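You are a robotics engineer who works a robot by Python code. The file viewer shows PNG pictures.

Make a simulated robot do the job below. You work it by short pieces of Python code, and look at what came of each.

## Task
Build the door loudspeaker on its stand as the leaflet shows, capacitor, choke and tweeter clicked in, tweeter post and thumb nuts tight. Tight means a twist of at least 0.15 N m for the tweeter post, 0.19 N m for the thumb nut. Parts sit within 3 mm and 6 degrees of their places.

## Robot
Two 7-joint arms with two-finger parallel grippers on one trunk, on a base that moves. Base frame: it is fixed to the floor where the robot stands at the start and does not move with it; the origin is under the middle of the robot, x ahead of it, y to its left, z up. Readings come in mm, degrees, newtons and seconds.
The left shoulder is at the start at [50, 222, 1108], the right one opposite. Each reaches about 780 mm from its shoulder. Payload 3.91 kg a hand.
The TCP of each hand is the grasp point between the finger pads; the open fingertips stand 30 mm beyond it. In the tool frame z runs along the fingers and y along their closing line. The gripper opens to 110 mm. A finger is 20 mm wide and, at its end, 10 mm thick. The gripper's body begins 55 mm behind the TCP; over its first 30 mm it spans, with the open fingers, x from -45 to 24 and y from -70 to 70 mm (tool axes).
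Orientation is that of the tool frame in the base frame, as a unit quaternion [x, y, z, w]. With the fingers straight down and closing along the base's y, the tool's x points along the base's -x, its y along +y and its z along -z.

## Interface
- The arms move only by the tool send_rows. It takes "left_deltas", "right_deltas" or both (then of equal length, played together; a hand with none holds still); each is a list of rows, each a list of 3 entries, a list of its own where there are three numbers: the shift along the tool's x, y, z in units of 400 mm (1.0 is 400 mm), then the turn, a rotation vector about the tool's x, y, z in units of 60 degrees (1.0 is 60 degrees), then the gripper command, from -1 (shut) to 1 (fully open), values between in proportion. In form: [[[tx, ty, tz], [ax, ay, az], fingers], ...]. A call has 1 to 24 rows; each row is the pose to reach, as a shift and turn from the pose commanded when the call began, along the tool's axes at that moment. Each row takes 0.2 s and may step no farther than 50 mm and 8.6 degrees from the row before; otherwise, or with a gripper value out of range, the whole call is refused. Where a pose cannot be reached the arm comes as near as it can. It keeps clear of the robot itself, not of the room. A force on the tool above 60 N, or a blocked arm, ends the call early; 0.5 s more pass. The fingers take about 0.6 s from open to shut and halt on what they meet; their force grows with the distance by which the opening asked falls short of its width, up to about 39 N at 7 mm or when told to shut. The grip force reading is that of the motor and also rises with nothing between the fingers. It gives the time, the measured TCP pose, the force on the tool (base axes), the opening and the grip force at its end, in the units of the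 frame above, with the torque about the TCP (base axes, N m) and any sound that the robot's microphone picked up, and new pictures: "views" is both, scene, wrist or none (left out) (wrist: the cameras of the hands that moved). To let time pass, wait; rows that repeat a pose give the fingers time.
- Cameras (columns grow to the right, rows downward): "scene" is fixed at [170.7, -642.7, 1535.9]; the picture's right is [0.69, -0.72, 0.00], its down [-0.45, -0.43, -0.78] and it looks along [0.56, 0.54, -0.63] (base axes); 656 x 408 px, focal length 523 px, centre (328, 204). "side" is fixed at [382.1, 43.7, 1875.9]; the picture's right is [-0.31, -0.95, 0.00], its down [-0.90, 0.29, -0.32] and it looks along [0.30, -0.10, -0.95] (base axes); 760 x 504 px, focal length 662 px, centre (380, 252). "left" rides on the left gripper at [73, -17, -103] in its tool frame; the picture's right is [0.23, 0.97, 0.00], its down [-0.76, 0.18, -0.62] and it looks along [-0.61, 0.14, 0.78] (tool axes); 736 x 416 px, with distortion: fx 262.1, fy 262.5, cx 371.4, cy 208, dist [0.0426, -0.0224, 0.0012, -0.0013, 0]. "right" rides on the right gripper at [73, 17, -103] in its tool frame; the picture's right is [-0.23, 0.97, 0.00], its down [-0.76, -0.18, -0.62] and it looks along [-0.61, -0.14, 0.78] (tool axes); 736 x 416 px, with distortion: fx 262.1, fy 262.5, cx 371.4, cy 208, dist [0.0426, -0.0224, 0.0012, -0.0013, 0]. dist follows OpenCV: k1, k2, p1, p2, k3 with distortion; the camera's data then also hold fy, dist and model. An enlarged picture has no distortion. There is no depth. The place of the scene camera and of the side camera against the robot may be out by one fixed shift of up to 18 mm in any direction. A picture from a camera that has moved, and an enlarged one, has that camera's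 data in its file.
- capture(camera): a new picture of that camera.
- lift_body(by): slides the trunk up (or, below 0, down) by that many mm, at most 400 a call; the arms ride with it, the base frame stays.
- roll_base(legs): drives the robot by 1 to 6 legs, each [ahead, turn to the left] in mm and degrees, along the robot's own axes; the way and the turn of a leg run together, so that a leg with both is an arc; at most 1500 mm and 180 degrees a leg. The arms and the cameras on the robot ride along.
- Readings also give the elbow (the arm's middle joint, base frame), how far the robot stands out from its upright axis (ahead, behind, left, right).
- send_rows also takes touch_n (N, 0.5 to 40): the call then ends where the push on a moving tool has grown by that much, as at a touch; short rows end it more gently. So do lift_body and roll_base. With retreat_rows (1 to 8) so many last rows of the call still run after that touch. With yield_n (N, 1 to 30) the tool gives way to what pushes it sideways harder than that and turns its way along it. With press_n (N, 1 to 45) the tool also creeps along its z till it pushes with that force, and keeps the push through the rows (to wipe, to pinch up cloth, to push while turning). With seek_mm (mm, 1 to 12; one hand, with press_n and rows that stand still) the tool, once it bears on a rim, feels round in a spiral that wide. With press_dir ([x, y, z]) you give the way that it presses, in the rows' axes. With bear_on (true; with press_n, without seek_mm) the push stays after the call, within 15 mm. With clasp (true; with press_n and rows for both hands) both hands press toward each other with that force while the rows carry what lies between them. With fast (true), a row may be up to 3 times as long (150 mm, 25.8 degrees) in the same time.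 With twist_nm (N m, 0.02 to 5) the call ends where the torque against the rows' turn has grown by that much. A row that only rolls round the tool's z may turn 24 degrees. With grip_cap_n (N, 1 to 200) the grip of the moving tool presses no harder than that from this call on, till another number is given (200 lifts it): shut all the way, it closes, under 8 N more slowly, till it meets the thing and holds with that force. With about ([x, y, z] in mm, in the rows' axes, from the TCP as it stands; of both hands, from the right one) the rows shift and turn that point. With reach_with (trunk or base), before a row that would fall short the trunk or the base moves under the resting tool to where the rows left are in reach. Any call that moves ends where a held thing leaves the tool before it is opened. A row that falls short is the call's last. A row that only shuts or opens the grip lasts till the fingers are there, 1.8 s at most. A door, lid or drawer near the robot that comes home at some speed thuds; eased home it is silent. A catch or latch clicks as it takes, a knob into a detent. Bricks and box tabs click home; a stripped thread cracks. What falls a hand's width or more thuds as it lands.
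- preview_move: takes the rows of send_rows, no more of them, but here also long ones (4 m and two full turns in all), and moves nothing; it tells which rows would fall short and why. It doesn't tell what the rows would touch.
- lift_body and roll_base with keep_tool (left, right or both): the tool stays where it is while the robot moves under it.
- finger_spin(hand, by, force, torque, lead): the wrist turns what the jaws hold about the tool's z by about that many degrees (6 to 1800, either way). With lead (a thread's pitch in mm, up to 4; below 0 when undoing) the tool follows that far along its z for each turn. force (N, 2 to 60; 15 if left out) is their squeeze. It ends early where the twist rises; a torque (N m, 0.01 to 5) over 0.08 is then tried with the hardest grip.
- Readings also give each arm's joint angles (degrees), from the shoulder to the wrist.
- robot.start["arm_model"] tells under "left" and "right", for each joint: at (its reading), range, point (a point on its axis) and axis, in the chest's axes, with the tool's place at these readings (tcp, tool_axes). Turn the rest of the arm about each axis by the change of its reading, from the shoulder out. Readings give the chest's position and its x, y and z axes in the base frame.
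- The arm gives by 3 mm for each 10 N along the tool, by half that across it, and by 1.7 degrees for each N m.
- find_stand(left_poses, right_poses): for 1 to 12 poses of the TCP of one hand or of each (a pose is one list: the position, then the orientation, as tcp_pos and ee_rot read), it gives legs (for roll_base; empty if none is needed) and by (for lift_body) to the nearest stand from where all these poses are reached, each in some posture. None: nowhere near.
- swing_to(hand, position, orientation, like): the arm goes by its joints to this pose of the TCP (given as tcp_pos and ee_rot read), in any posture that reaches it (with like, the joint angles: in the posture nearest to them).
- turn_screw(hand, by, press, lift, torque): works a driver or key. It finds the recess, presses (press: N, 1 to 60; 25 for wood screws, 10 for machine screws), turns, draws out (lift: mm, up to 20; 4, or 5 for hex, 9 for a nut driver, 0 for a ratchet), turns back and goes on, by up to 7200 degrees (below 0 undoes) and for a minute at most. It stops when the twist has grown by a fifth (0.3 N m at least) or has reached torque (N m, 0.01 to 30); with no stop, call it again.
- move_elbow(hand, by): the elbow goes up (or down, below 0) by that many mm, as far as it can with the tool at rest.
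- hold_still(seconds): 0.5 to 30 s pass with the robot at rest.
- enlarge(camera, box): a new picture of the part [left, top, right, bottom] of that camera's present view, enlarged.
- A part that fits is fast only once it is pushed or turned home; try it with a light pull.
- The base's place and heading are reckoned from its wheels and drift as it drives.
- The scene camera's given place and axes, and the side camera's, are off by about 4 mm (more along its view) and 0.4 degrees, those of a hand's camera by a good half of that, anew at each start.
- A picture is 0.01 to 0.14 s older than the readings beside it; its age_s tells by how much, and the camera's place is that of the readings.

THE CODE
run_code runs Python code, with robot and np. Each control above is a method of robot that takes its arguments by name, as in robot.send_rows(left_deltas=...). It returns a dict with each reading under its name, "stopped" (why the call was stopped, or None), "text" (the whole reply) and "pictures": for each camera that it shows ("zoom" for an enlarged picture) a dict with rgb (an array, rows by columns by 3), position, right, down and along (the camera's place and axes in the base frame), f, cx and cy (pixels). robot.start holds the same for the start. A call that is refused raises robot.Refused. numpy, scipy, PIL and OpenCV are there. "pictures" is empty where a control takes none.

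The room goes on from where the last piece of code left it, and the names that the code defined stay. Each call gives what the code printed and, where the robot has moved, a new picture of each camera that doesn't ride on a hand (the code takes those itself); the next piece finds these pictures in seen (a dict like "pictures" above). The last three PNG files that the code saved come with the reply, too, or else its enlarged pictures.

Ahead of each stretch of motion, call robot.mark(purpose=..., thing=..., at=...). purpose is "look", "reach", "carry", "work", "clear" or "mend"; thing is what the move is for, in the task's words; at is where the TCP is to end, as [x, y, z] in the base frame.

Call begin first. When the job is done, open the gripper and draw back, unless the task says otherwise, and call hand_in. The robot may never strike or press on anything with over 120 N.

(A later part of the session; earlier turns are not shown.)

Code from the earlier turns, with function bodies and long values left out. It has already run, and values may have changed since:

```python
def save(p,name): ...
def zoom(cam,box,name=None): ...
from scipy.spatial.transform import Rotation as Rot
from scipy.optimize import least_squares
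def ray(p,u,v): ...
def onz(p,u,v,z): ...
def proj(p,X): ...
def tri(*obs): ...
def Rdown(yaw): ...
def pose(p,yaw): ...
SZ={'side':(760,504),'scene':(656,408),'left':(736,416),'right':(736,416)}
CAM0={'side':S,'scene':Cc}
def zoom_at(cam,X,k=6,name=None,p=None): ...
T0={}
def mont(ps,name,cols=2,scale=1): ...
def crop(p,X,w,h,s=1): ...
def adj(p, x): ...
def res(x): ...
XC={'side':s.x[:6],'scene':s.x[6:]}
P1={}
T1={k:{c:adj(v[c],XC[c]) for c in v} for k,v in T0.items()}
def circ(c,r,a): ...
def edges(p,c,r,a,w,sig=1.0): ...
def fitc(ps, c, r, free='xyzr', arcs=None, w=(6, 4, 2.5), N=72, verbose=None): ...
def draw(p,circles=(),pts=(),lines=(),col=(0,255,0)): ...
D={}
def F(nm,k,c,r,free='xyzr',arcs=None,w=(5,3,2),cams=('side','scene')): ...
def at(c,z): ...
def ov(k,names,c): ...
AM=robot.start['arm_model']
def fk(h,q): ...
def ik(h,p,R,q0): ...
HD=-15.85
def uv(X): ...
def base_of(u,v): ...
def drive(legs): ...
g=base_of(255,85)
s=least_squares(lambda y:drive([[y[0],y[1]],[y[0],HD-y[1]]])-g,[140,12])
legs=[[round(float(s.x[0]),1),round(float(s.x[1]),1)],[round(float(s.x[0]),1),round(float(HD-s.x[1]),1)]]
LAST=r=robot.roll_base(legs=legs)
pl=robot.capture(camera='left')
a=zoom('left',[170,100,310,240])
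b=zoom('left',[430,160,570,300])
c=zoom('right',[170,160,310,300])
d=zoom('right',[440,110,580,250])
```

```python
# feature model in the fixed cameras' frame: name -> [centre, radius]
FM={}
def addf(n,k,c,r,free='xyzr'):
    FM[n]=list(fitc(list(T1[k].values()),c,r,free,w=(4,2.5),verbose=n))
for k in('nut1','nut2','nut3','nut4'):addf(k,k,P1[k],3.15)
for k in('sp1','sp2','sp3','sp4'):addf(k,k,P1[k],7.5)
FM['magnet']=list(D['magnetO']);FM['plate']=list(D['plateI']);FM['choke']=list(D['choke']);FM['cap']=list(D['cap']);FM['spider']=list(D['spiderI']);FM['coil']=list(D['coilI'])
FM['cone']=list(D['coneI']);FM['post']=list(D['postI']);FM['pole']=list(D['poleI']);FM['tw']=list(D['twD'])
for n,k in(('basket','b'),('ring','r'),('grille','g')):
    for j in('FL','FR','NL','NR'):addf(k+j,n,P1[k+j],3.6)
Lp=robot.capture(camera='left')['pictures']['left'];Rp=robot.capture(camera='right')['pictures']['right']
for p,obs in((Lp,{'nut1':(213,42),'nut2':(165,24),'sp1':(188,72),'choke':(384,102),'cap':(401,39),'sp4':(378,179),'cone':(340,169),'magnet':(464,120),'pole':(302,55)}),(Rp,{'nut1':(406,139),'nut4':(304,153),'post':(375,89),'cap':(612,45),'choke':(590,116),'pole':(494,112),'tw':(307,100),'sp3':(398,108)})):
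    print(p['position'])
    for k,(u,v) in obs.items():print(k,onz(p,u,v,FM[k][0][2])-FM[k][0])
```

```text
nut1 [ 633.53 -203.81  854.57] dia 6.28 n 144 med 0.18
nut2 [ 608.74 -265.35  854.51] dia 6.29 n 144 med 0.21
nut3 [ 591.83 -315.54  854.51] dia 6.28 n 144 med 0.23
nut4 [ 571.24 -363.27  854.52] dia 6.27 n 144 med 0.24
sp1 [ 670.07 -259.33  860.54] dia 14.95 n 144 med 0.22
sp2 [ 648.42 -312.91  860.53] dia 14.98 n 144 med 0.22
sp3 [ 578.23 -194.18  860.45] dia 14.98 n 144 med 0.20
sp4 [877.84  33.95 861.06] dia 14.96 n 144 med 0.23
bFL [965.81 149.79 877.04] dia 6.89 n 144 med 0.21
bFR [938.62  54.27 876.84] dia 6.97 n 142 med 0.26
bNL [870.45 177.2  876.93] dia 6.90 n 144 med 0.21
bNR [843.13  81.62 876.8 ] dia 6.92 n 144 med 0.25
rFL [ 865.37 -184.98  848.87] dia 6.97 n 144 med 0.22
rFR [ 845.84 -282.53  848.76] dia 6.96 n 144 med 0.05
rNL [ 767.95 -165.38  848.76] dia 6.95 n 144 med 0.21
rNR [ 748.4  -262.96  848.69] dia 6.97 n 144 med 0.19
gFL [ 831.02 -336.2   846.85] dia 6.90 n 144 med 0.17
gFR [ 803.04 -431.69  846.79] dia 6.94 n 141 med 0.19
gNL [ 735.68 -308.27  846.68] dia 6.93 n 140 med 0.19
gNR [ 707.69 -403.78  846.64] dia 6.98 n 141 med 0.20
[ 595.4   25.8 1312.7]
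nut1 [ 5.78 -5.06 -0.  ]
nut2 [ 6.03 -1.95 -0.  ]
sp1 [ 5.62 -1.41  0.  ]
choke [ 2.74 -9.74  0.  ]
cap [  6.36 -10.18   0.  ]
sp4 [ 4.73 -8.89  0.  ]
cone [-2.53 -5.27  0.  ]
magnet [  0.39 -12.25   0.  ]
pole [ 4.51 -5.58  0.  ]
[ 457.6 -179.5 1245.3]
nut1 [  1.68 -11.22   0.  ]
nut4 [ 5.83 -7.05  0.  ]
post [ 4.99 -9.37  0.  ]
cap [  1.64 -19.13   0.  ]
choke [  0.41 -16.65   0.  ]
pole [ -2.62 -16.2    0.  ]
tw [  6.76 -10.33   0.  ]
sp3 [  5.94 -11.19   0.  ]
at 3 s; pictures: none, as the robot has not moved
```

```python
import time
SH=[];LIVE=set(FM);HE={'left':np.zeros(6),'right':np.zeros(6)}
def Rcam(p):
    M=np.stack([p['right'],p['down'],p['along']],1).astype(float);U,_,V=np.linalg.svd(M);return U@V
def campose(sh,x=None,he=None):
    x=sh['x'] if x is None else x;R=sh['R'];t=sh['pos']
    if sh['cam'] in HE:
        he=HE[sh['cam']] if he is None else he
        t=t+R@he[:3];R=R@Rot.from_rotvec(np.radians(he[3:])).as_matrix()
    return t+x[:3],Rot.from_rotvec(np.radians(x[3:])).as_matrix()@R
def fix(p,sh):
    t,R=campose(sh);q={k:v for k,v in p.items()};q['position']=t;q['right'],q['down'],q['along']=R.T;return q
def newshot(cam,p,x=None):
    sh={'cam':cam,'pos':np.array(p['position'],float),'R':Rcam(p),'x':np.zeros(6) if x is None else np.array(x,float),'obs':{},'full':p,'z':{}};return sh
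def quality(p,c,r,arcs=None):
    a=np.linspace(0,2*np.pi,60,endpoint=False);e,n,ok,gm=edges(p,c,r,a,2.5)
    d=np.abs(((proj(p,circ(c,r,a))-e)*n).sum(1));return np.mean(ok&(d<.7))
def addobs(sh,k,p,c,sig=0.25):
    X=(c-p['position'])@Rcam(p);sh['obs'][k]=(X[0]/X[2],X[1]/X[2],sig/p['f']+0.05/X[2])
def measure(sh,k,p=None,w=(7,4,2.5),qmin=.75,verbose=True):
    c,r=FM[k][:2];cam=sh['cam'];full=fix(sh['full'],sh)
    if p is None:
        Xc=(c-full['position'])@Rcam(full)
        if Xc[2]<20 or abs(Xc[0]/Xc[2])>1.5 or abs(Xc[1]/Xc[2])>.9:return None
        uvs=proj(full,circ(c,r,np.linspace(0,6.28,16)));W,H=SZ[cam]
        if uvs[:,0].min()<3 or uvs[:,0].max()>W-3 or uvs[:,1].min()<3 or uvs[:,1].max()>H-3:return None
        kk=min(6,H/(np.ptp(uvs[:,1])*1.3+14),W/(np.ptp(uvs[:,0])*1.3+14))
        if k not in sh['z']:sh['z'][k]=zoom_at(cam,c,kk,p=full)
        p=sh['z'][k]
    p=fix(p,sh)
    try:c1,_=fitc(p,c,r,'xyz',w=w)
    except Exception as e:return None
    q=quality(p,c1,r);d0=np.linalg.norm(c-p['position']);dd=np.linalg.norm(c1-p['position'])/d0-1
    good=q>=qmin and abs(dd)<.05
    if good:addobs(sh,k,p,c1)
    else:sh['obs'].pop(k,None)
    if verbose:print('  ',k,'q %.2f dd %.3f'%(q,dd),'' if good else 'rejected')
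    return good
def obsres(t,R,X,o):
    Y=(X-t)@R;return ((Y[:,:2]/Y[:,2:]-o[:,:2])/o[:,2:]).ravel()
def prior(sh):return np.array([.7]*3+[.1]*3) if sh['cam'] in HE else np.array([12]*3+[.6]*3)
def pnp(sh,loose=1):
    ks=list(sh['obs']);X=np.array([FM[k][0] for k in ks]);o=np.array([sh['obs'][k] for k in ks])
    s=least_squares(lambda x:np.r_[obsres(*campose(sh,x),X,o),x/prior(sh)/loose],sh['x'],loss='soft_l1');sh['x']=s.x
    return dict(zip(ks,np.linalg.norm(s.fun[:-6].reshape(-1,2),axis=1).round(1)))
EXTRA=[]
def ba(verbose=True):
    ks=sorted({k for sh in SH for k in sh['obs']});ix={k:i for i,k in enumerate(ks)};X0=np.array([FM[k][0] for k in ks]);n=3*len(ks)
    I=[np.array([ix[k] for k in sh['obs']],int) for sh in SH];O=[np.array(list(sh['obs'].values())).reshape(-1,3) for sh in SH]
    hp=np.array([2.3]*3+[.23]*3)
    def f(y):
        X=y[:n].reshape(-1,3);he={'left':y[n:n+6],'right':y[n+6:n+12]};out=[]
        for j,sh in enumerate(SH):
            x=y[n+12+6*j:n+18+6*j];r=obsres(*campose(sh,x,he.get(sh['cam'])),X[I[j]],O[j])
            out.append(np.sign(r)*np.sqrt(8*(np.sqrt(1+r*r/4)-1)));out.append(x/prior(sh))
        for e in EXTRA:out.append(e(he,lambda k:X[ix[k]]))
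        return np.concatenate(out+[he['left']/hp,he['right']/hp,(X-X0).ravel()/30])
    y0=np.concatenate([X0.ravel(),HE['left'],HE['right']]+[sh['x'] for sh in SH])
    s=least_squares(f,y0,max_nfev=25);y=s.x
    for k in ks:FM[k][0]=y[3*ix[k]:3*ix[k]+3].copy()
    HE['left']=y[n:n+6].copy();HE['right']=y[n+6:n+12].copy()
    for j,sh in enumerate(SH):sh['x']=y[n+12+6*j:n+18+6*j].copy()
    if verbose:
        sd=np.sqrt(np.diag(np.linalg.inv(s.jac.T@s.jac)))
        print('HE',HE,'sd',sd[n:n+12])
        for j,sh in enumerate(SH):
            if j<2 or j>=len(SH)-5:
                r=np.abs(obsres(*campose(sh),y[:n].reshape(-1,3)[I[j]],O[j])).reshape(-1,2).max(1) if len(I[j]) else np.zeros(1)
                print(j,sh['cam'],sh['x'],'n',len(I[j]),'med %.1f'%np.median(r),{k:round(float(v),1) for k,v in zip(sh['obs'],r) if v>3})
def tile(k):return {'b':'basket','r':'ring','g':'grille'}[k[0]] if k[1:] in('FL','FR','NL','NR') else k
for c in('side','scene'):
    sh=newshot(c,CAM0[c],XC[c])
    for k in FM:measure(sh,k,T0[tile(k)][c],w=(3,2),verbose=False)
    SH.append(sh);print(c,len(sh['obs']))
t0=time.time()
for cam,p,obs in(('left',Lp,{'nut1':(213,42),'nut2':(165,24),'sp1':(188,72),'choke':(384,102),'cap':(401,39),'sp4':(378,179),'cone':(340,169),'magnet':(464,120),'pole':(302,55)}),('right',Rp,{'nut1':(406,139),'nut4':(304,153),'post':(375,89),'cap':(612,45),'choke':(590,116),'tw':(307,100),'sp3':(398,108)})):
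    sh=newshot(cam,p)
    for k,(u,v) in obs.items():
        o,d=ray(p,u,v);addobs(sh,k,p,o+400*d,1.0)
    pnp(sh,15);sh['obs']={}
    for k in('magnet','choke','cone','sp1','sp2','sp3','cap','plate','tw'):measure(sh,k,w=(9,5,2.5),verbose=False)
    print(cam,pnp(sh,15),sh['x'])
    for k in FM:measure(sh,k,w=(4,2.5),verbose=False)
    print(cam,pnp(sh,15),sh['x']);SH.append(sh)
print(time.time()-t0)
ba()
for k in FM:print(k,FM[k][0])
```

```text
side 30
scene 29
left {'magnet': np.float64(0.1), 'sp1': np.float64(0.3), 'sp2': np.float64(0.2), 'cap': np.float64(0.1), 'plate': np.float64(0.1)} [-3.49 10.53  7.71 -0.1   0.5  -0.05]
left {'magnet': np.float64(0.4), 'sp1': np.float64(0.4), 'sp2': np.float64(0.2), 'cap': np.float64(1.0), 'plate': np.float64(0.6), 'nut1': np.float64(0.5), 'nut2': np.float64(0.5), 'nut3': np.float64(0.9), 'sp4': np.float64(0.3), 'choke': np.float64(0.9), 'spider': np.float64(0.5), 'coil': np.float64(0.5), 'cone': np.float64(0.1), 'pole': np.float64(0.3), 'bFL': np.float64(0.5), 'bFR': np.float64(0.5), 'bNL': np.float64(0.7), 'bNR': np.float64(0.3), 'rFL': np.float64(1.2), 'rNR': np.float64(0.2), 'gFR': np.float64(1.2), 'gNL': np.float64(0.3), 'gNR': np.float64(0.4)} [-6.08 11.04  6.95 -0.17  0.17 -0.05]
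right {'magnet': np.float64(0.3), 'sp1': np.float64(0.7), 'sp2': np.float64(0.6), 'sp3': np.float64(0.3), 'cap': np.float64(0.5), 'plate': np.float64(1.1), 'tw': np.float64(0.1)} [-8.36 10.71  7.79  0.29  0.09 -0.18]
right {'magnet': np.float64(0.7), 'sp1': np.float64(0.5), 'sp2': np.float64(0.8), 'sp3': np.float64(0.4), 'cap': np.float64(0.7), 'plate': np.float64(0.8), 'tw': np.float64(0.1), 'nut1': np.float64(0.3), 'nut2': np.float64(0.6), 'nut3': np.float64(1.0), 'nut4': np.float64(1.1), 'sp4': np.float64(0.5), 'spider': np.float64(0.3), 'coil': np.float64(0.7), 'post': np.float64(0.9), 'pole': np.float64(0.9), 'bFL': np.float64(1.0), 'bNL': np.float64(0.6), 'bNR': np.float64(0.4), 'rFL': np.float64(0.5), 'rFR': np.float64(0.9), 'rNL': np.float64(1.1), 'rNR': np.float64(0.2), 'gFL': np.float64(1.0), 'gFR': np.float64(0.6), 'gNL': np.float64(0.4), 'gNR': np.float64(0.7)} [-8.32 10.59  7.79  0.31  0.1  -0.17]
63.92292785644531
HE {'left': array([ 0.57, -0.35, -0.43,  0.04, -0.09, -0.15]), 'right': array([ 0.9 , -0.56, -1.97,  0.1 ,  0.1 ,  0.16])} sd [1.79 1.71 1.64 0.16 0.16 0.16 1.77 1.65 1.63 0.16 0.16 0.16]
0 side [  4.36 -10.87 -10.93   0.18  -0.21  -0.09] n 30 med 0.2 {}
1 scene [ 9.46 -4.85 -8.43 -0.05  0.13  0.2 ] n 29 med 0.2 {}
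2 left [-0.05  0.06  0.01 -0.03  0.01  0.01] n 23 med 0.2 {}
3 right [-0.1   0.15  0.11  0.04  0.   -0.01] n 27 med 0.2 {}
nut1 [ 640.13 -212.57  851.26]
nut2 [ 615.64 -273.72  851.22]
nut3 [ 598.93 -323.53  851.17]
nut4 [ 578.56 -370.95  851.19]
sp1 [ 676.56 -267.62  857.29]
sp2 [ 655.14 -320.86  857.23]
sp3 [ 585.15 -203.1   857.08]
sp4 [882.51  24.01 857.64]
magnet [776.14 180.07 853.54]
plate [753.85 101.2  845.5 ]
choke [736.2   39.46 855.81]
cap [645.87  65.1  862.35]
spider [711.93 200.38 845.46]
coil [688.92 110.94 875.1 ]
cone [863.95 -53.37 856.64]
post [ 541.72 -218.59  884.71]
pole [660.44 -82.83 867.09]
tw [ 514.81 -313.73  848.24]
bFL [969.9  139.33 873.41]
bFR [942.91  44.32 873.36]
bNL [874.93 166.37 873.16]
bNR [847.88  71.31 873.19]
rFL [ 870.61 -193.49  845.71]
rFR [ 851.38 -290.38  845.71]
rNL [ 773.69 -174.18  845.61]
rNR [ 754.4  -271.12  845.61]
gFL [ 836.75 -343.72  843.88]
gFR [ 809.15 -438.63  843.79]
gNL [ 741.85 -316.12  843.65]
gNR [ 714.29 -411.05  843.55]
at 3 s; pictures: 151_zoom.png, 152_zoom.png, 153_zoom.png
```

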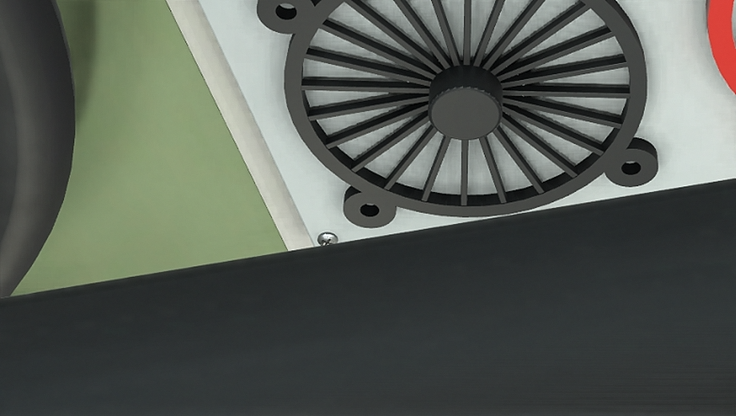

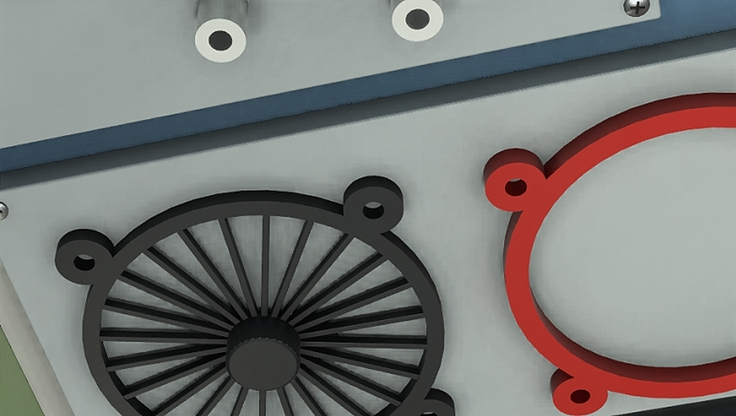

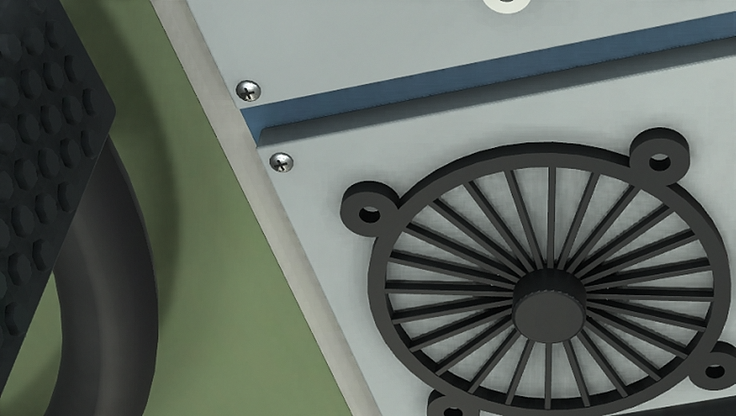

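```python
sc=np.linalg.norm(FM['bFL'][0]-FM['gNR'][0])/np.linalg.norm(np.array([965.81,149.79,877.04])-[707.69,-403.78,846.64]);print('scale',sc)
for k in FM:FM[k][1]*=sc
print([np.linalg.norm(FM[k+a][0]-FM[k+b][0]).round(2) for k in'brg' for a,b in(('FL','NR'),('FR','NL'))])
def mount(h):
    s=-1 if h=='left' else 1;ph=np.radians(13.11);ti=np.radians(38.56)
    t=np.array([73.05,17.0*s,-103.]);e=np.array([np.cos(ph),s*np.sin(ph),0])
    al=-e*np.sin(ti)+np.array([0,0,np.cos(ti)]);ri=np.array([-s*np.sin(ph),np.cos(ph),0]);dn=np.cross(al,ri)
    return t,np.stack([ri,dn,al],1)
print(mount('left'),mount('right'))
def toolcam(h,p,he=None):
    t,R=mount(h);he=HE[h] if he is None else he
    t=t+R@he[:3];R=R@Rot.from_rotvec(np.radians(he[3:])).as_matrix()
    q=dict(p);q['position']=t;q['right'],q['down'],q['along']=R.T;return q
def fingerlines(wd):
    L=[]
    for s in(-1,1):
        y=s*wd/2
        L+=[([10,y,30],[-10,y,30]),([10,y,30],[10,y,-20]),([-10,y,30],[-10,y,-20]),([10,y,30],[10,y+s*10,30])]
    return L
FZ={};ims=[]
for h,full in(('left',Lp),('right',Rp)):
    for s in(-1,1):
        p=zoom_at(h,[0,s*56,22],6,p=toolcam(h,full));FZ[h,s]=p
        q=toolcam(h,p,np.zeros(6));q['rgb']=(255*(q['rgb']/255.)**.55).astype(np.uint8)
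        ims.append(draw(q,lines=fingerlines(110.1)))
mont(ims,'a.png')
```

```text
scale 0.993509571019914
[np.float64(139.7), np.float64(139.7), np.float64(139.76), np.float64(139.78), np.float64(139.75), np.float64(139.78)]
(array([  73.05,  -17.  , -103.  ]), array([[ 0.23, -0.76, -0.61],
       [ 0.97,  0.18,  0.14],
       [ 0.  , -0.62,  0.78]])) (array([  73.05,   17.  , -103.  ]), array([[-0.23, -0.76, -0.61],
       [ 0.97, -0.18, -0.14],
       [ 0.  , -0.62,  0.78]]))
at 3 s; pictures: a.png
```

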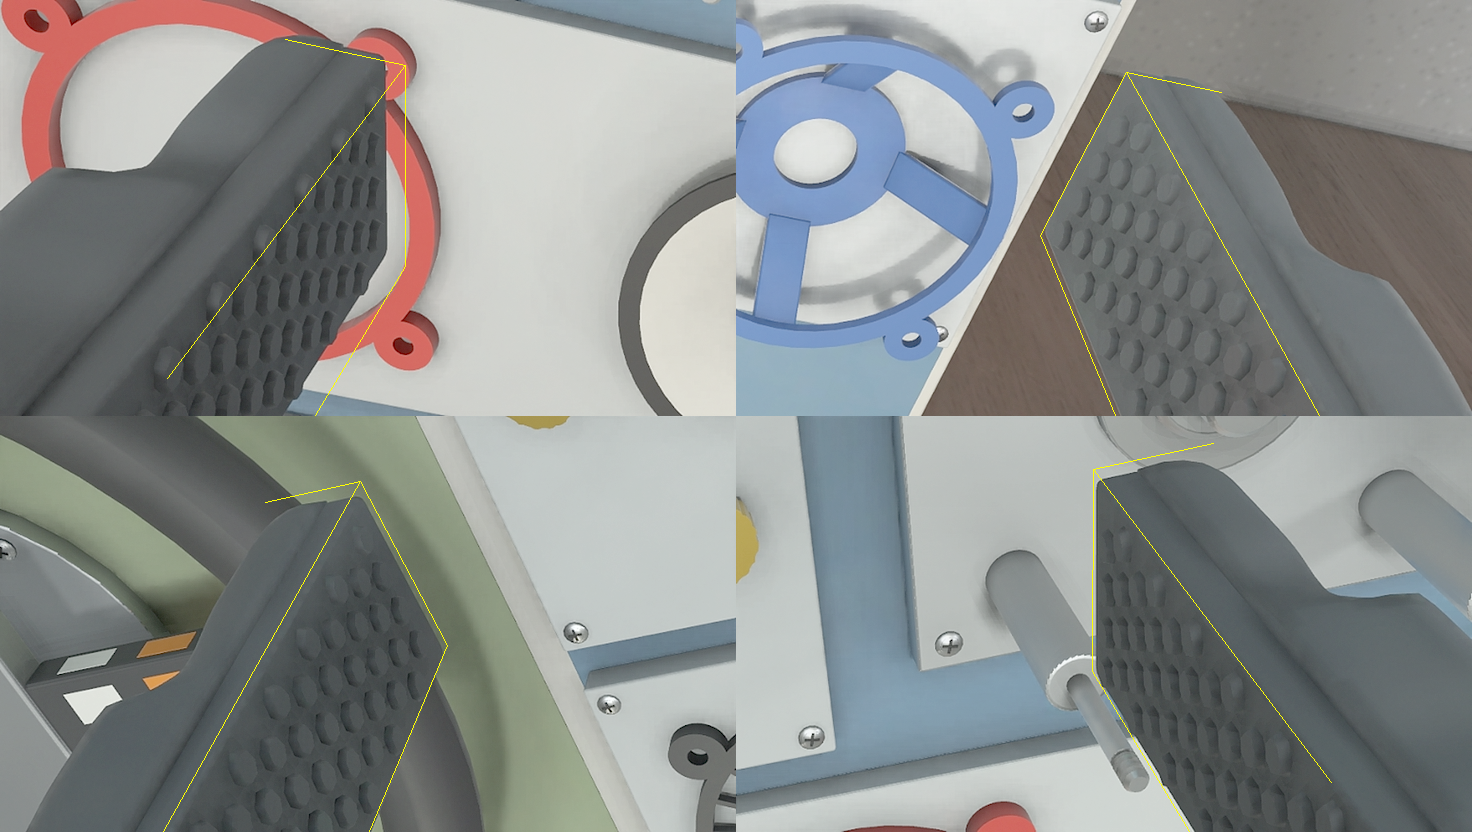

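```python
FOBS=[('left',-1,1,386,56),('left',-1,-1,386,252),('left',1,1,391,70),('left',1,-1,311,234),('right',-1,1,360,78),('right',-1,-1,445,238),('right',1,1,361,65),('right',1,-1,361,262)]
def fres(he,dl=.7,hw=9.85):
    out=[]
    for h,s,sx,u,v in FOBS:
        out+=list((proj(toolcam(h,FZ[h,s],he[h]),[sx*hw,s*(55.05+dl),30])[0]-[u,v])/3)
    return np.array(out)
hp=np.array([2.3]*3+[.23]*3)
s=least_squares(lambda y:np.r_[fres({'left':y[:6],'right':y[6:12]},y[12],y[13]),y[:6]/hp,y[6:12]/hp,(y[12]-.5)/.5,(y[13]-10)/.3],np.r_[np.zeros(12),.5,10]);print(s.x,s.fun[:16])
dl_,hw_=s.x[12:]
EXTRA[:]=[lambda he,X:fres(he,dl_,hw_)]
ba()
# studs' tips, slots from the fixed cameras' first pictures
def T(k,c):return fix(T0[k][c],SH[0 if c=='side' else 1])
def reg():
    A=np.array([P1[k] for k in('nut1','nut4','sp4','choke','cap','pole','magnet','post','bFL','gFR')]);B=np.array([FM[k][0] for k in('nut1','nut4','sp4','choke','cap','pole','magnet','post','bFL','gFR')])
    R,_=Rot.align_vectors(B-B.mean(0),A-A.mean(0));return lambda X:B.mean(0)+sc*R.apply(np.array(X)-A.mean(0))
m2b=reg()
for j in('FL','FR','NL','NR'):
    k='stud'+j;FM[k]=list(fitc([T(k,'side'),T(k,'scene')],m2b(P1[k]),2.1,w=(2.5,1.5),verbose=k))
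mont([draw(crop(T('stud'+j,c),FM['stud'+j][0],60,60,5),[FM['stud'+j]]) for c in('side','scene') for j in('FL','FR','NL','NR')],'a.png',4)
print(np.mean([FM['stud'+j][0] for j in('FL','FR','NL','NR')],0),FM['pole'][0])
SL={(k,c):crop(T(k,c),m2b(P1[k]),80,60,8) for k in('slotL','slotR') for c in('side','scene')}
mont(list(SL.values()),'b.png',2)
for k in('choke','cap','magnet','plate','sp1','nut1'):print(k,FM[k])
```

```text
[ 0.64  0.44  1.23  0.02  0.01 -0.15 -0.1  -0.69 -0.95  0.04 -0.02  0.03
  0.64  9.8 ] [-0.15 -0.45  0.29  1.02  0.9   0.15 -1.08 -0.73  0.01  0.19 -0.19 -0.3
  0.14  0.25  0.   -0.23]
HE {'left': array([ 1.17,  0.52,  1.16,  0.04, -0.16, -0.21]), 'right': array([-0.26, -0.58, -0.95,  0.08,  0.03,  0.1 ])} sd [0.44 0.42 0.36 0.15 0.14 0.1  0.42 0.44 0.36 0.15 0.13 0.1 ]
0 side [ 4.22 -9.35 -6.79  0.08 -0.2  -0.1 ] n 30 med 0.2 {}
1 scene [ 7.31 -9.74 -5.99 -0.15  0.14  0.19] n 29 med 0.2 {}
2 left [-0.23  0.01  0.05 -0.04  0.02 -0.  ] n 23 med 0.2 {}
3 right [ 0.15  0.08  0.07  0.03 -0.01 -0.02] n 27 med 0.2 {}
studFL [723.88 -49.64 941.34] dia 4.23 n 136 med 0.18
studFR [ 696.62 -145.46  941.58] dia 4.11 n 142 med 0.16
studNL [628.72 -22.44 939.5 ] dia 4.71 n 126 med 0.32
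studNR [ 601.28 -117.84  940.8 ] dia 4.29 n 128 med 0.29
[662.63 -83.84 940.81] [662.35 -84.09 862.75]
choke [array([738.79,  39.23, 851.12]), np.float64(11.94205307151023)]
cap [array([647.68,  65.12, 857.71]), np.float64(6.859854027366428)]
magnet [array([779.09, 181.04, 848.6 ]), np.float64(29.59963055173104)]
plate [array([756.59, 101.48, 840.63]), np.float64(13.77878672973702)]
sp1 [array([ 678.58, -270.49,  853.19]), np.float64(7.427160914525588)]
nut1 [array([ 641.84, -214.96,  847.02]), np.float64(3.1174250382125113)]
at 3 s; pictures: a.png, b.png
```

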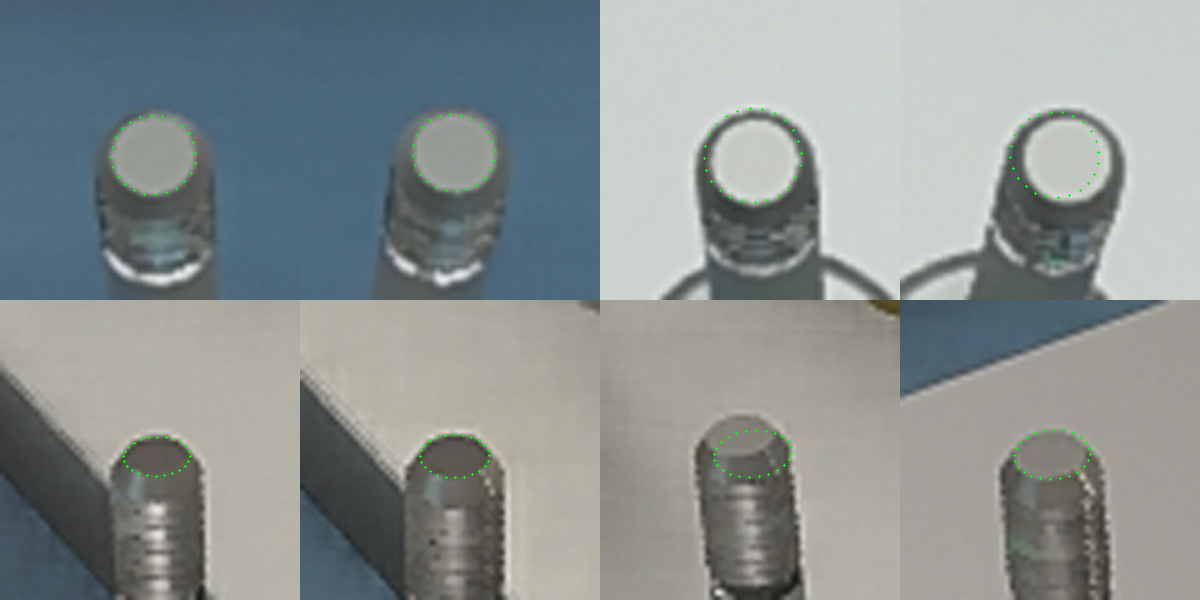

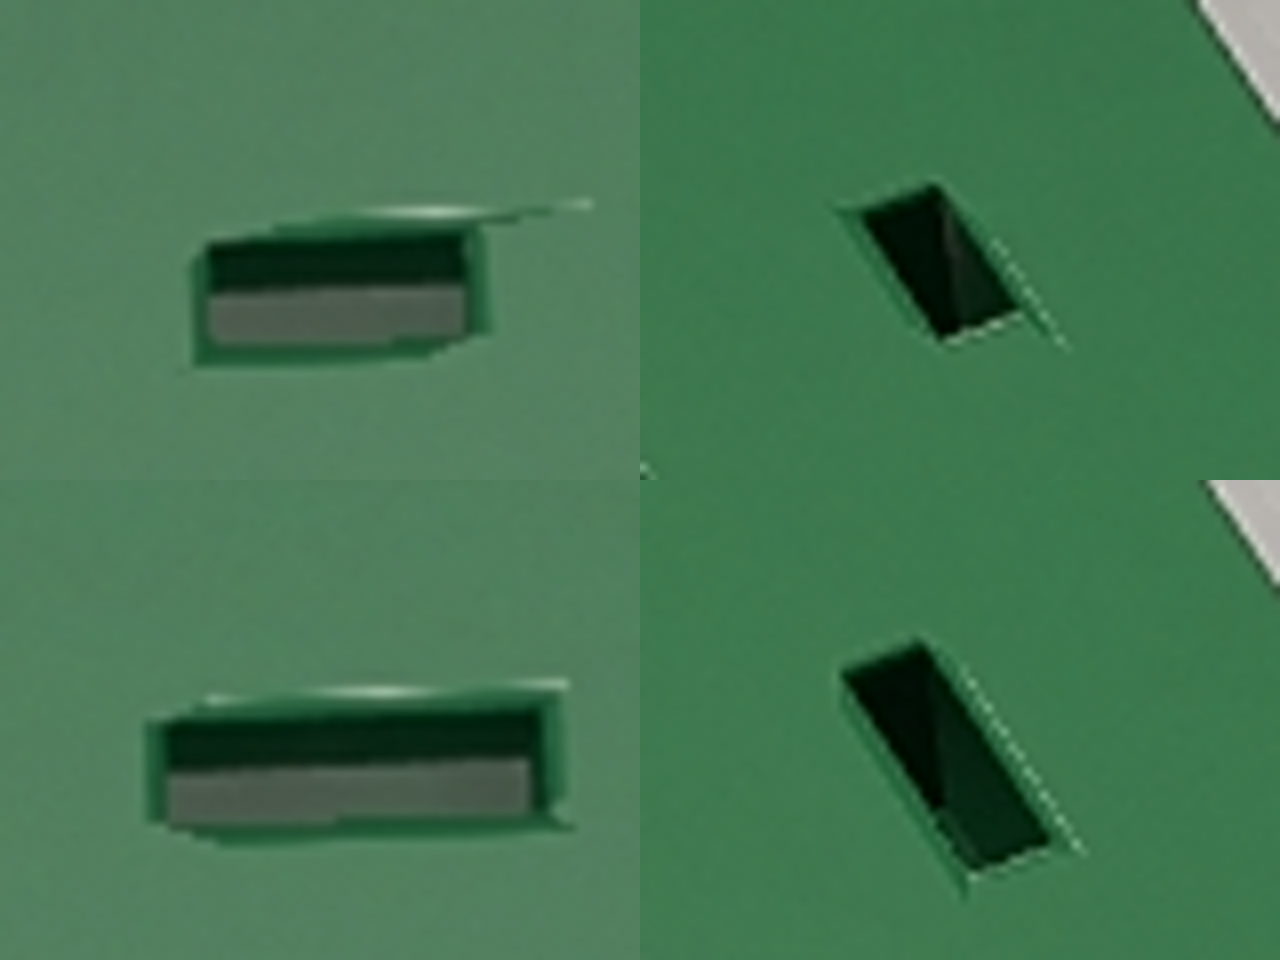

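```python
def addpt(k,obs,r=0):
    ps=[(fix(p,sh),u,v) for sh,p,u,v in obs];X,e=tri(*ps)
    if k not in FM:FM[k]=[X,r]
    for (sh,_,_,_),(p,u,v) in zip(obs,ps):
        o,d=ray(p,u,v);addobs(sh,k,p,o+d*np.linalg.norm(X-o),p['f']*0.06/np.linalg.norm(X-o))
    return X,e
print(addpt('slotL',[(SH[0],SL['slotL','side'],337,290),(SH[1],SL['slotL','scene'],299.5,262.5)]))
print(addpt('slotR',[(SH[0],SL['slotR','side'],353,288.5),(SH[1],SL['slotR','scene'],306,278)]))
for j,a,b in(('FL',(153,154),(157,156)),('FR',(154,152),(155,156)),('NL',(156,161),(141,134)),('NR',(167,160),(153,153))):
    k='stud'+j;X0=FM[k][0];pa=crop(T(k,'side'),X0,60,60,5);pb=crop(T(k,'scene'),X0,60,60,5)
    X,e=addpt(k,[(SH[0],pa,*a),(SH[1],pb,*b)]);FM[k]=[X,2.12];print(k,X,e)
LIVE=set(FM)
EST={};GRIP={'left':110.,'right':110.}
def readpose(r,h):return np.array(r[h+'_tcp_pos'],float),Rot.from_quat(r[h+'_ee_rot'])
for h in('left','right'):EST[h]=readpose(LAST,h)
def yawof(R):
    x=R.apply([-1,0,0]);return np.degrees(np.arctan2(x[1],x[0]))
def polyline(pts,rad):
    pts=[np.array(p,float) for p in pts];out=[pts[0]]
    for i in range(1,len(pts)-1):
        a,b,c=pts[i-1:i+2];la,lc=np.linalg.norm(a-b),np.linalg.norm(c-b);r=rad[i-1] if np.ndim(rad) else rad
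        ra=min(r,la*(1 if i==1 else .5));rc=min(r,lc*(1 if i==len(pts)-2 else .5))
        A=b+(a-b)/max(la,1e-9)*ra;C=b+(c-b)/max(lc,1e-9)*rc
        out+=[(1-t)**2*A+2*t*(1-t)*b+t*t*C for t in np.linspace(0,1,15)]
    out.append(pts[-1]);out=np.array(out);s=np.r_[0,np.cumsum(np.linalg.norm(np.diff(out,axis=0),axis=1))]
    return (lambda u:np.array([np.interp(u*s[-1],s,out[:,k]) for k in range(3)])),s[-1]
def ease(t,a=.25):
    t=np.clip(t,0,1);v=1/(1-a)
    return v*t*t/(2*a) if t<a else (1-v*(1-t)**2/(2*a) if t>1-a else v*(t-a/2))
def plan(h,wps,R1=None,dyaw=None,w=None,rad=30,step=45,n=None,rspan=(0,1),gspan=(0,1),a=.25):
    # rows along a rounded path; R1 the end orientation, reached by the turn dyaw about the vertical plus the small rest
    p0,R0=EST[h];f,L=polyline([p0]+list(wps),rad);R1=R0 if R1 is None else R1
    if dyaw is None:dyaw=(yawof(R1)-yawof(R0)+180)%360-180
    Rz=lambda d:Rot.from_euler('z',d,degrees=True)
    rest=((Rz(dyaw)*R0).inv()*R1).as_rotvec();w0=GRIP[h];w1=w0 if w is None else w
    for N in([n] if n else range(1,25)):
        rows=[];pp,Rp_=p0,R0;ok=True
        for i in range(1,N+1):
            t=i/N;p=f(ease(t,a));e=ease((t-rspan[0])/(rspan[1]-rspan[0]),.1);R=Rz(dyaw*e)*R0*Rot.from_rotvec(rest*e)
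            g=w0+(w1-w0)*np.clip((t-gspan[0])/(gspan[1]-gspan[0]),0,1)
            if np.linalg.norm(p-pp)>step or np.degrees((Rp_.inv()*R).magnitude())>8.55:ok=False
            pp,Rp_=p,R
            rows.append([(R0.inv().apply(p-p0)/400).tolist(),(np.degrees((R0.inv()*R).as_rotvec())/60).tolist(),float(np.clip(g/55-1,-1,1))])
        if ok:break
    assert ok,'too long'
    return rows
def brief(r,hs):
    print('t',r['clock'],'stopped:',r['stopped'])
    for h in hs:print(' ',h,r[h+'_tcp_pos'],'yaw %.1f'%yawof(Rot.from_quat(r[h+'_ee_rot'])),'z-axis',Rot.from_quat(r[h+'_ee_rot']).apply([0,0,1])[:2]*57.3,'F',r[h+'_wrist_force'],'T',r[h+'_torque'],'w',r[h+'_grip_width'],r[h+'_gripper_force'],'q',np.round(r[h+'_joint angles']))
    known=('clock','left_','right_','trunk','robot x','stands','chest')
    for l in r['text'].split('\n'):
        if not l.startswith(known):print('  >',l)
def send(left=None,right=None,**kw):
    global LAST
    a={}
    if left is not None:a['left_deltas']=left
    if right is not None:a['right_deltas']=right
    LAST=r=robot.send_rows(views='none',**a,**kw);hs=[h for h in('left','right') if h+'_deltas' in a]
    for h in hs:EST[h]=readpose(r,h);GRIP[h]=(a[h+'_deltas'][-1][2]+1)*55
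    brief(r,hs);return r
def go(h,wps,R1=None,kw={},**k):return send(**{h:plan(h,wps,R1,**k)},**kw)
tgt=np.r_[FM['choke'][0][:2],FM['choke'][0][2]+30+45]
rows=plan('left',[tgt],Rdown(HD+180),dyaw=180.05,w=38);print(len(rows))
print(robot.preview_move(left_deltas=rows)['text'])
```

```text
(array([580.08, -34.75, 843.48]), [0.03, 0.03])
(array([566.94, -80.78, 843.59]), [0.03, 0.03])
studFL [723.93 -49.64 941.33] [0.0, 0.0]
studFR [ 696.65 -145.49  941.56] [0.01, 0.01]
studNL [627.96 -22.44 941.39] [0.07, 0.07]
studNR [ 600.82 -118.29  941.39] [0.14, 0.14]
24
left hand would fall short: row 24 (row 24: joint 7 at its end (1 is at the shoulder); short by 1.0 mm and 126.0 degrees; another posture of the arm reaches the last pose; with reach_with the robot looks for a place from which the rows are in reach)
at 3 s; pictures: scene, side
```

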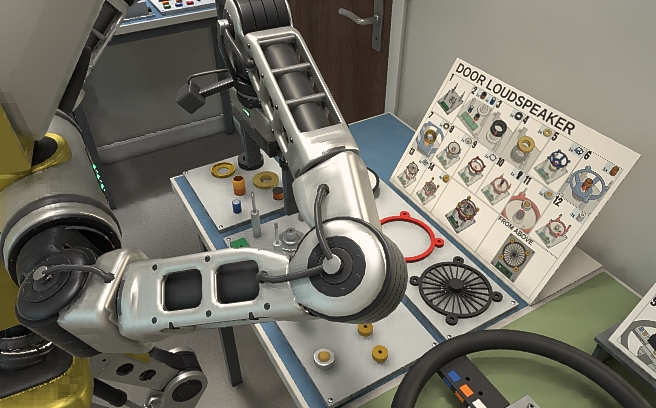

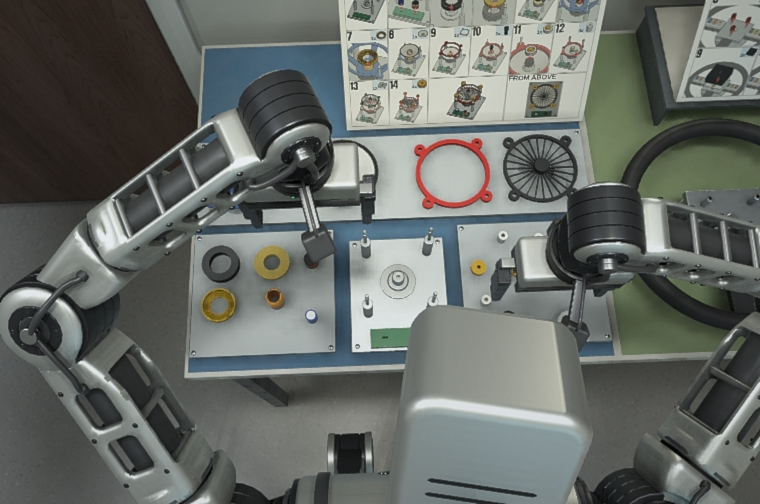

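```python
rows=plan('left',[tgt],Rdown(HD+179),w=38);print(len(rows))
pv=robot.preview_move(left_deltas=rows)['text'];print(pv)
def look(h,feats=None,verbose=False,w0=(14,7,3)):
    p=robot.capture(camera=h)['pictures'][h];sh=newshot(h,p);SH.append(sh)
    if feats:
        for k in feats:measure(sh,k,w=w0,verbose=verbose)
        if sh['obs']:print('pnp',{k:float(v) for k,v in pnp(sh).items()},sh['x'],'missed',[k for k in feats if k not in sh['obs']])
    return sh
def toolpose(sh):
    t,R=campose(sh);h=sh['cam'];tm,Rm=mount(h);he=HE[h]
    tm=tm+Rm@he[:3];Rm=Rm@Rot.from_rotvec(np.radians(he[3:])).as_matrix()
    Rt=R@Rm.T;return t-Rt@tm,Rot.from_matrix(Rt)
if 'short' not in pv:
    robot.mark(purpose='reach',thing='choke',at=tgt.tolist())
    send(left=rows)
    sh=look('left');save(draw(fix(sh['full'],sh),pts=[FM[k][0] for k in LIVE if (FM[k][0]-sh['pos'])@sh['R'][:,2]>30]),'a.png');print(toolpose(sh)[0],tgt)
```

```text
24
every row is in reach
t 8.3 stopped: None
  left [738.7, 39.7, 927.4] yaw 162.9 z-axis [ 0.11 -0.02] F [-0.1, 0.0, -0.7] T [0.02, -0.01, 0.01] w 37.8 0.1 q [ 120.   32. -128.  102.  -68.   66.   55.]
  > left joints allow a turn about the tool's z of: [230.0, -120.0]
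[739.02  40.42 928.  ] [738.79  39.23 926.12]
at 8 s; pictures: scene, side, a.png
```

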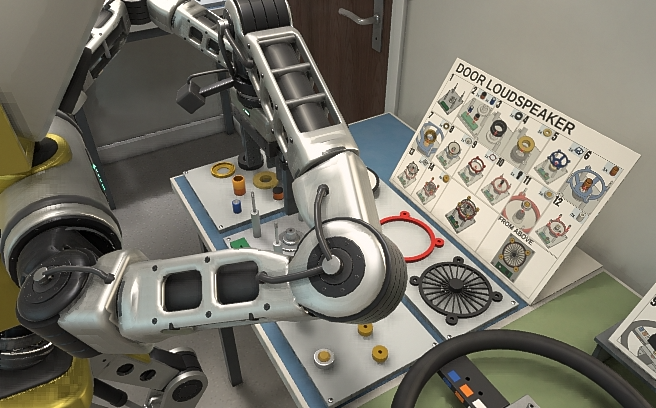

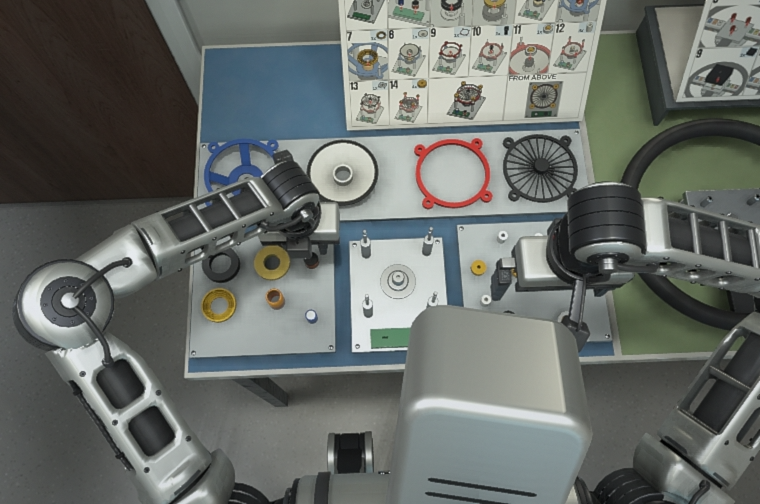

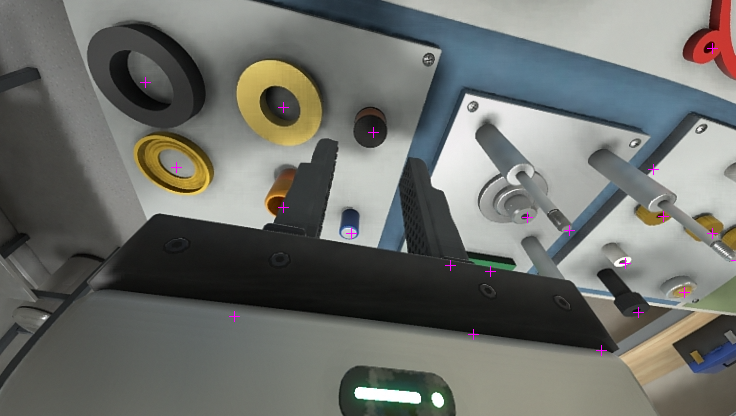

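```python
for k in('magnet','plate','choke','cap','spider'):measure(sh,k,w=(25,14,7,3))
print(pnp(sh,8),sh['x'])
for k in('pole','sp3','post','rNL','tw','studFL','studFR','magnet','plate','choke','cap','spider'):measure(sh,k,w=(5,3,2))
print(pnp(sh,8),sh['x'])
ba()
def rescale():
    d=np.mean([np.linalg.norm(FM[k+a][0]-FM[k+b][0]) for k in'brg' for a,b in(('FL','NR'),('FR','NL'))]);print('diag',d)
rescale()
for k in('choke','cap','magnet','plate','sp1','nut1','pole','slotL','slotR','studFL','studFR','studNL','studNR'):print(k,FM[k])
print(toolpose(sh)[0],yawof(toolpose(sh)[1]))
mont([draw(fix(sh['z'][k],sh),[FM[k]]) for k in('choke','pole','studFL','studFR')],'a.png')
```

```text
magnet q 0.98 dd -0.007 
   plate q 1.00 dd -0.010 
   choke q 0.92 dd -0.002 
   cap q 0.43 dd -0.077 rejected
   spider q 0.37 dd -0.062 rejected
{'magnet': np.float64(0.3), 'plate': np.float64(0.6), 'choke': np.float64(0.3)} [-2.12 -0.16  0.76 -0.45 -0.58  0.01]
   pole q 1.00 dd -0.021 
   sp3 q 0.98 dd -0.003 
   post q 0.98 dd -0.015 
   rNL q 1.00 dd -0.036 
   tw q 0.42 dd -0.012 rejected
   studFL q 0.18 dd 0.139 rejected
   magnet q 0.88 dd -0.005 
   plate q 1.00 dd -0.008 
   choke q 0.85 dd 0.001 
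   cap q 0.43 dd -0.063 rejected
   spider q 0.70 dd -0.005 rejected
{'magnet': np.float64(1.1), 'plate': np.float64(1.6), 'choke': np.float64(0.3), 'pole': np.float64(0.4), 'sp3': np.float64(0.2), 'post': np.float64(0.2), 'rNL': np.float64(0.2)} [-0.63 -0.63  0.06 -0.3  -0.1  -0.01]
HE {'left': array([ 0.87,  0.66,  1.19,  0.1 , -0.05, -0.16]), 'right': array([-0.51, -0.4 , -0.89,  0.15,  0.11,  0.12])} sd [0.27 0.25 0.34 0.08 0.08 0.08 0.35 0.33 0.36 0.11 0.11 0.09]
0 side [  4.72 -10.84  -5.26   0.21  -0.15  -0.07] n 36 med 0.2 {}
1 scene [  7.29 -11.61  -6.61  -0.02   0.17   0.23] n 35 med 0.2 {}
2 left [-0.14  0.26  0.36 -0.03  0.    0.01] n 23 med 0.2 {}
3 right [ 0.19  0.07 -0.11  0.06 -0.01 -0.02] n 27 med 0.2 {}
4 left [-0.1  -0.27 -0.19 -0.04 -0.01  0.  ] n 7 med 0.1 {}
diag 141.16189360503566
choke [array([738.97,  40.32, 850.67]), np.float64(11.94205307151023)]
cap [array([647.7 ,  66.19, 857.41]), np.float64(6.859854027366428)]
magnet [array([779.3 , 182.45, 848.39]), np.float64(29.59963055173104)]
plate [array([756.69, 102.68, 840.43]), np.float64(13.77878672973702)]
sp1 [array([ 678.85, -269.92,  852.11]), np.float64(7.427160914525588)]
nut1 [array([ 642.02, -214.32,  846.08]), np.float64(3.1174250382125113)]
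pole [array([662.48, -83.25, 862.12]), np.float64(3.087758506590762)]
slotL [array([580.04, -33.85, 842.95]), 0]
slotR [array([566.91, -79.96, 842.97]), 0]
studFL [array([724.19, -48.89, 940.87]), 2.12]
studFR [array([ 696.93, -144.91,  940.89]), 2.12]
studNL [array([628.06, -21.71, 941.02]), 2.12]
studNR [array([ 600.94, -117.73,  940.83]), 2.12]
[738.94  40.07 927.8 ] 162.99154467349757
Traceback (most recent call last):
  File "code22", line 12, in <module>
    mont([draw(fix(sh['z'][k],sh),[FM[k]]) for k in('choke','pole','studFL','studFR')],'a.png')
                   ~~~~~~~^^^
KeyError: 'studFR'
at 8 s; pictures: 172_zoom.png, 173_zoom.png, 174_zoom.png
```

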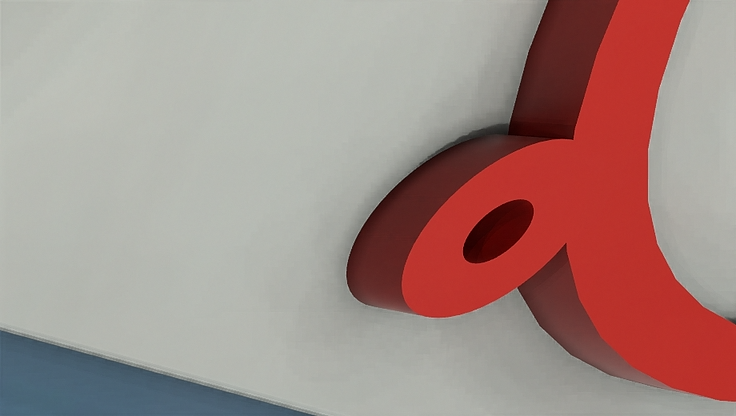

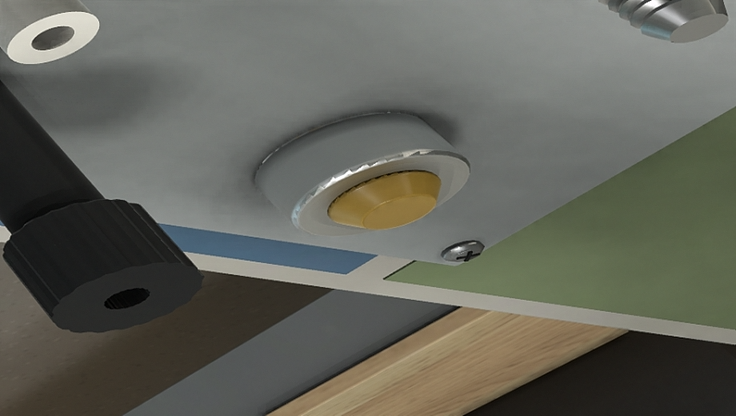

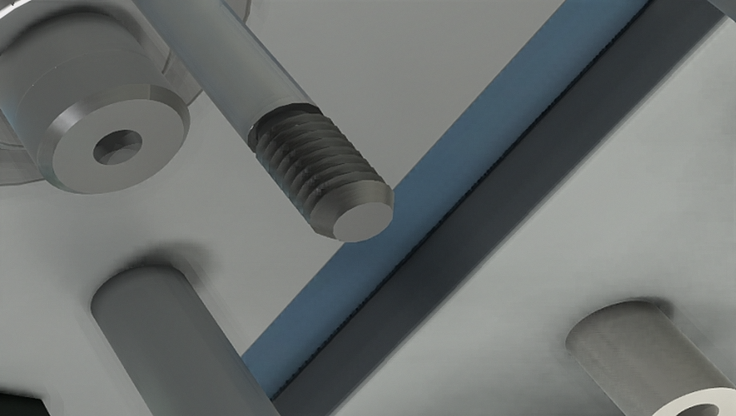

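```python
for k in FM:FM[k][1]*=141.3/139.75
Z0=832.5
EST['left']=toolpose(sh)
tgt=np.r_[FM['choke'][0][:2],Z0+4+30]
robot.mark(purpose='reach',thing='choke',at=tgt.tolist())
go('left',[tgt],Rdown(HD+180),w=34,step=20)
sh=look('left',['plate','magnet','choke'],True,w0=(8,4,2.5))
p,R=toolpose(sh);print(p,yawof(R),'choke in tool',R.inv().apply(FM['choke'][0]-p))
save(draw(fix(sh['full'],sh),pts=[FM[k][0] for k in LIVE if (FM[k][0]-sh['pos'])@sh['R'][:,2]>30]),'a.png')
save(draw(fix(sh['z']['choke'],sh),[FM['choke']]),'b.png')
```

```text
t 9.9 stopped: None
  left [739.2, 40.2, 865.3] yaw 164.0 z-axis [-0.11  0.02] F [-0.4, 0.2, 0.9] T [0.01, -0.01, 0.02] w 33.6 0.1 q [ 110.   32. -127.  101.  -76.   62.   59.]
  > left joints allow a turn about the tool's z of: [230.0, -120.0]
   plate q 1.00 dd 0.003 
   choke q 0.37 dd 0.002 rejected
pnp {'plate': 0.1} [ 0.04  0.82  0.28  0.03  0.   -0.01] missed ['magnet', 'choke']
[738.44  39.68 865.73] 164.1135075090688 choke in tool [ 0.37 -0.75 15.05]
at 10 s; pictures: scene, side, a.png, b.png
```

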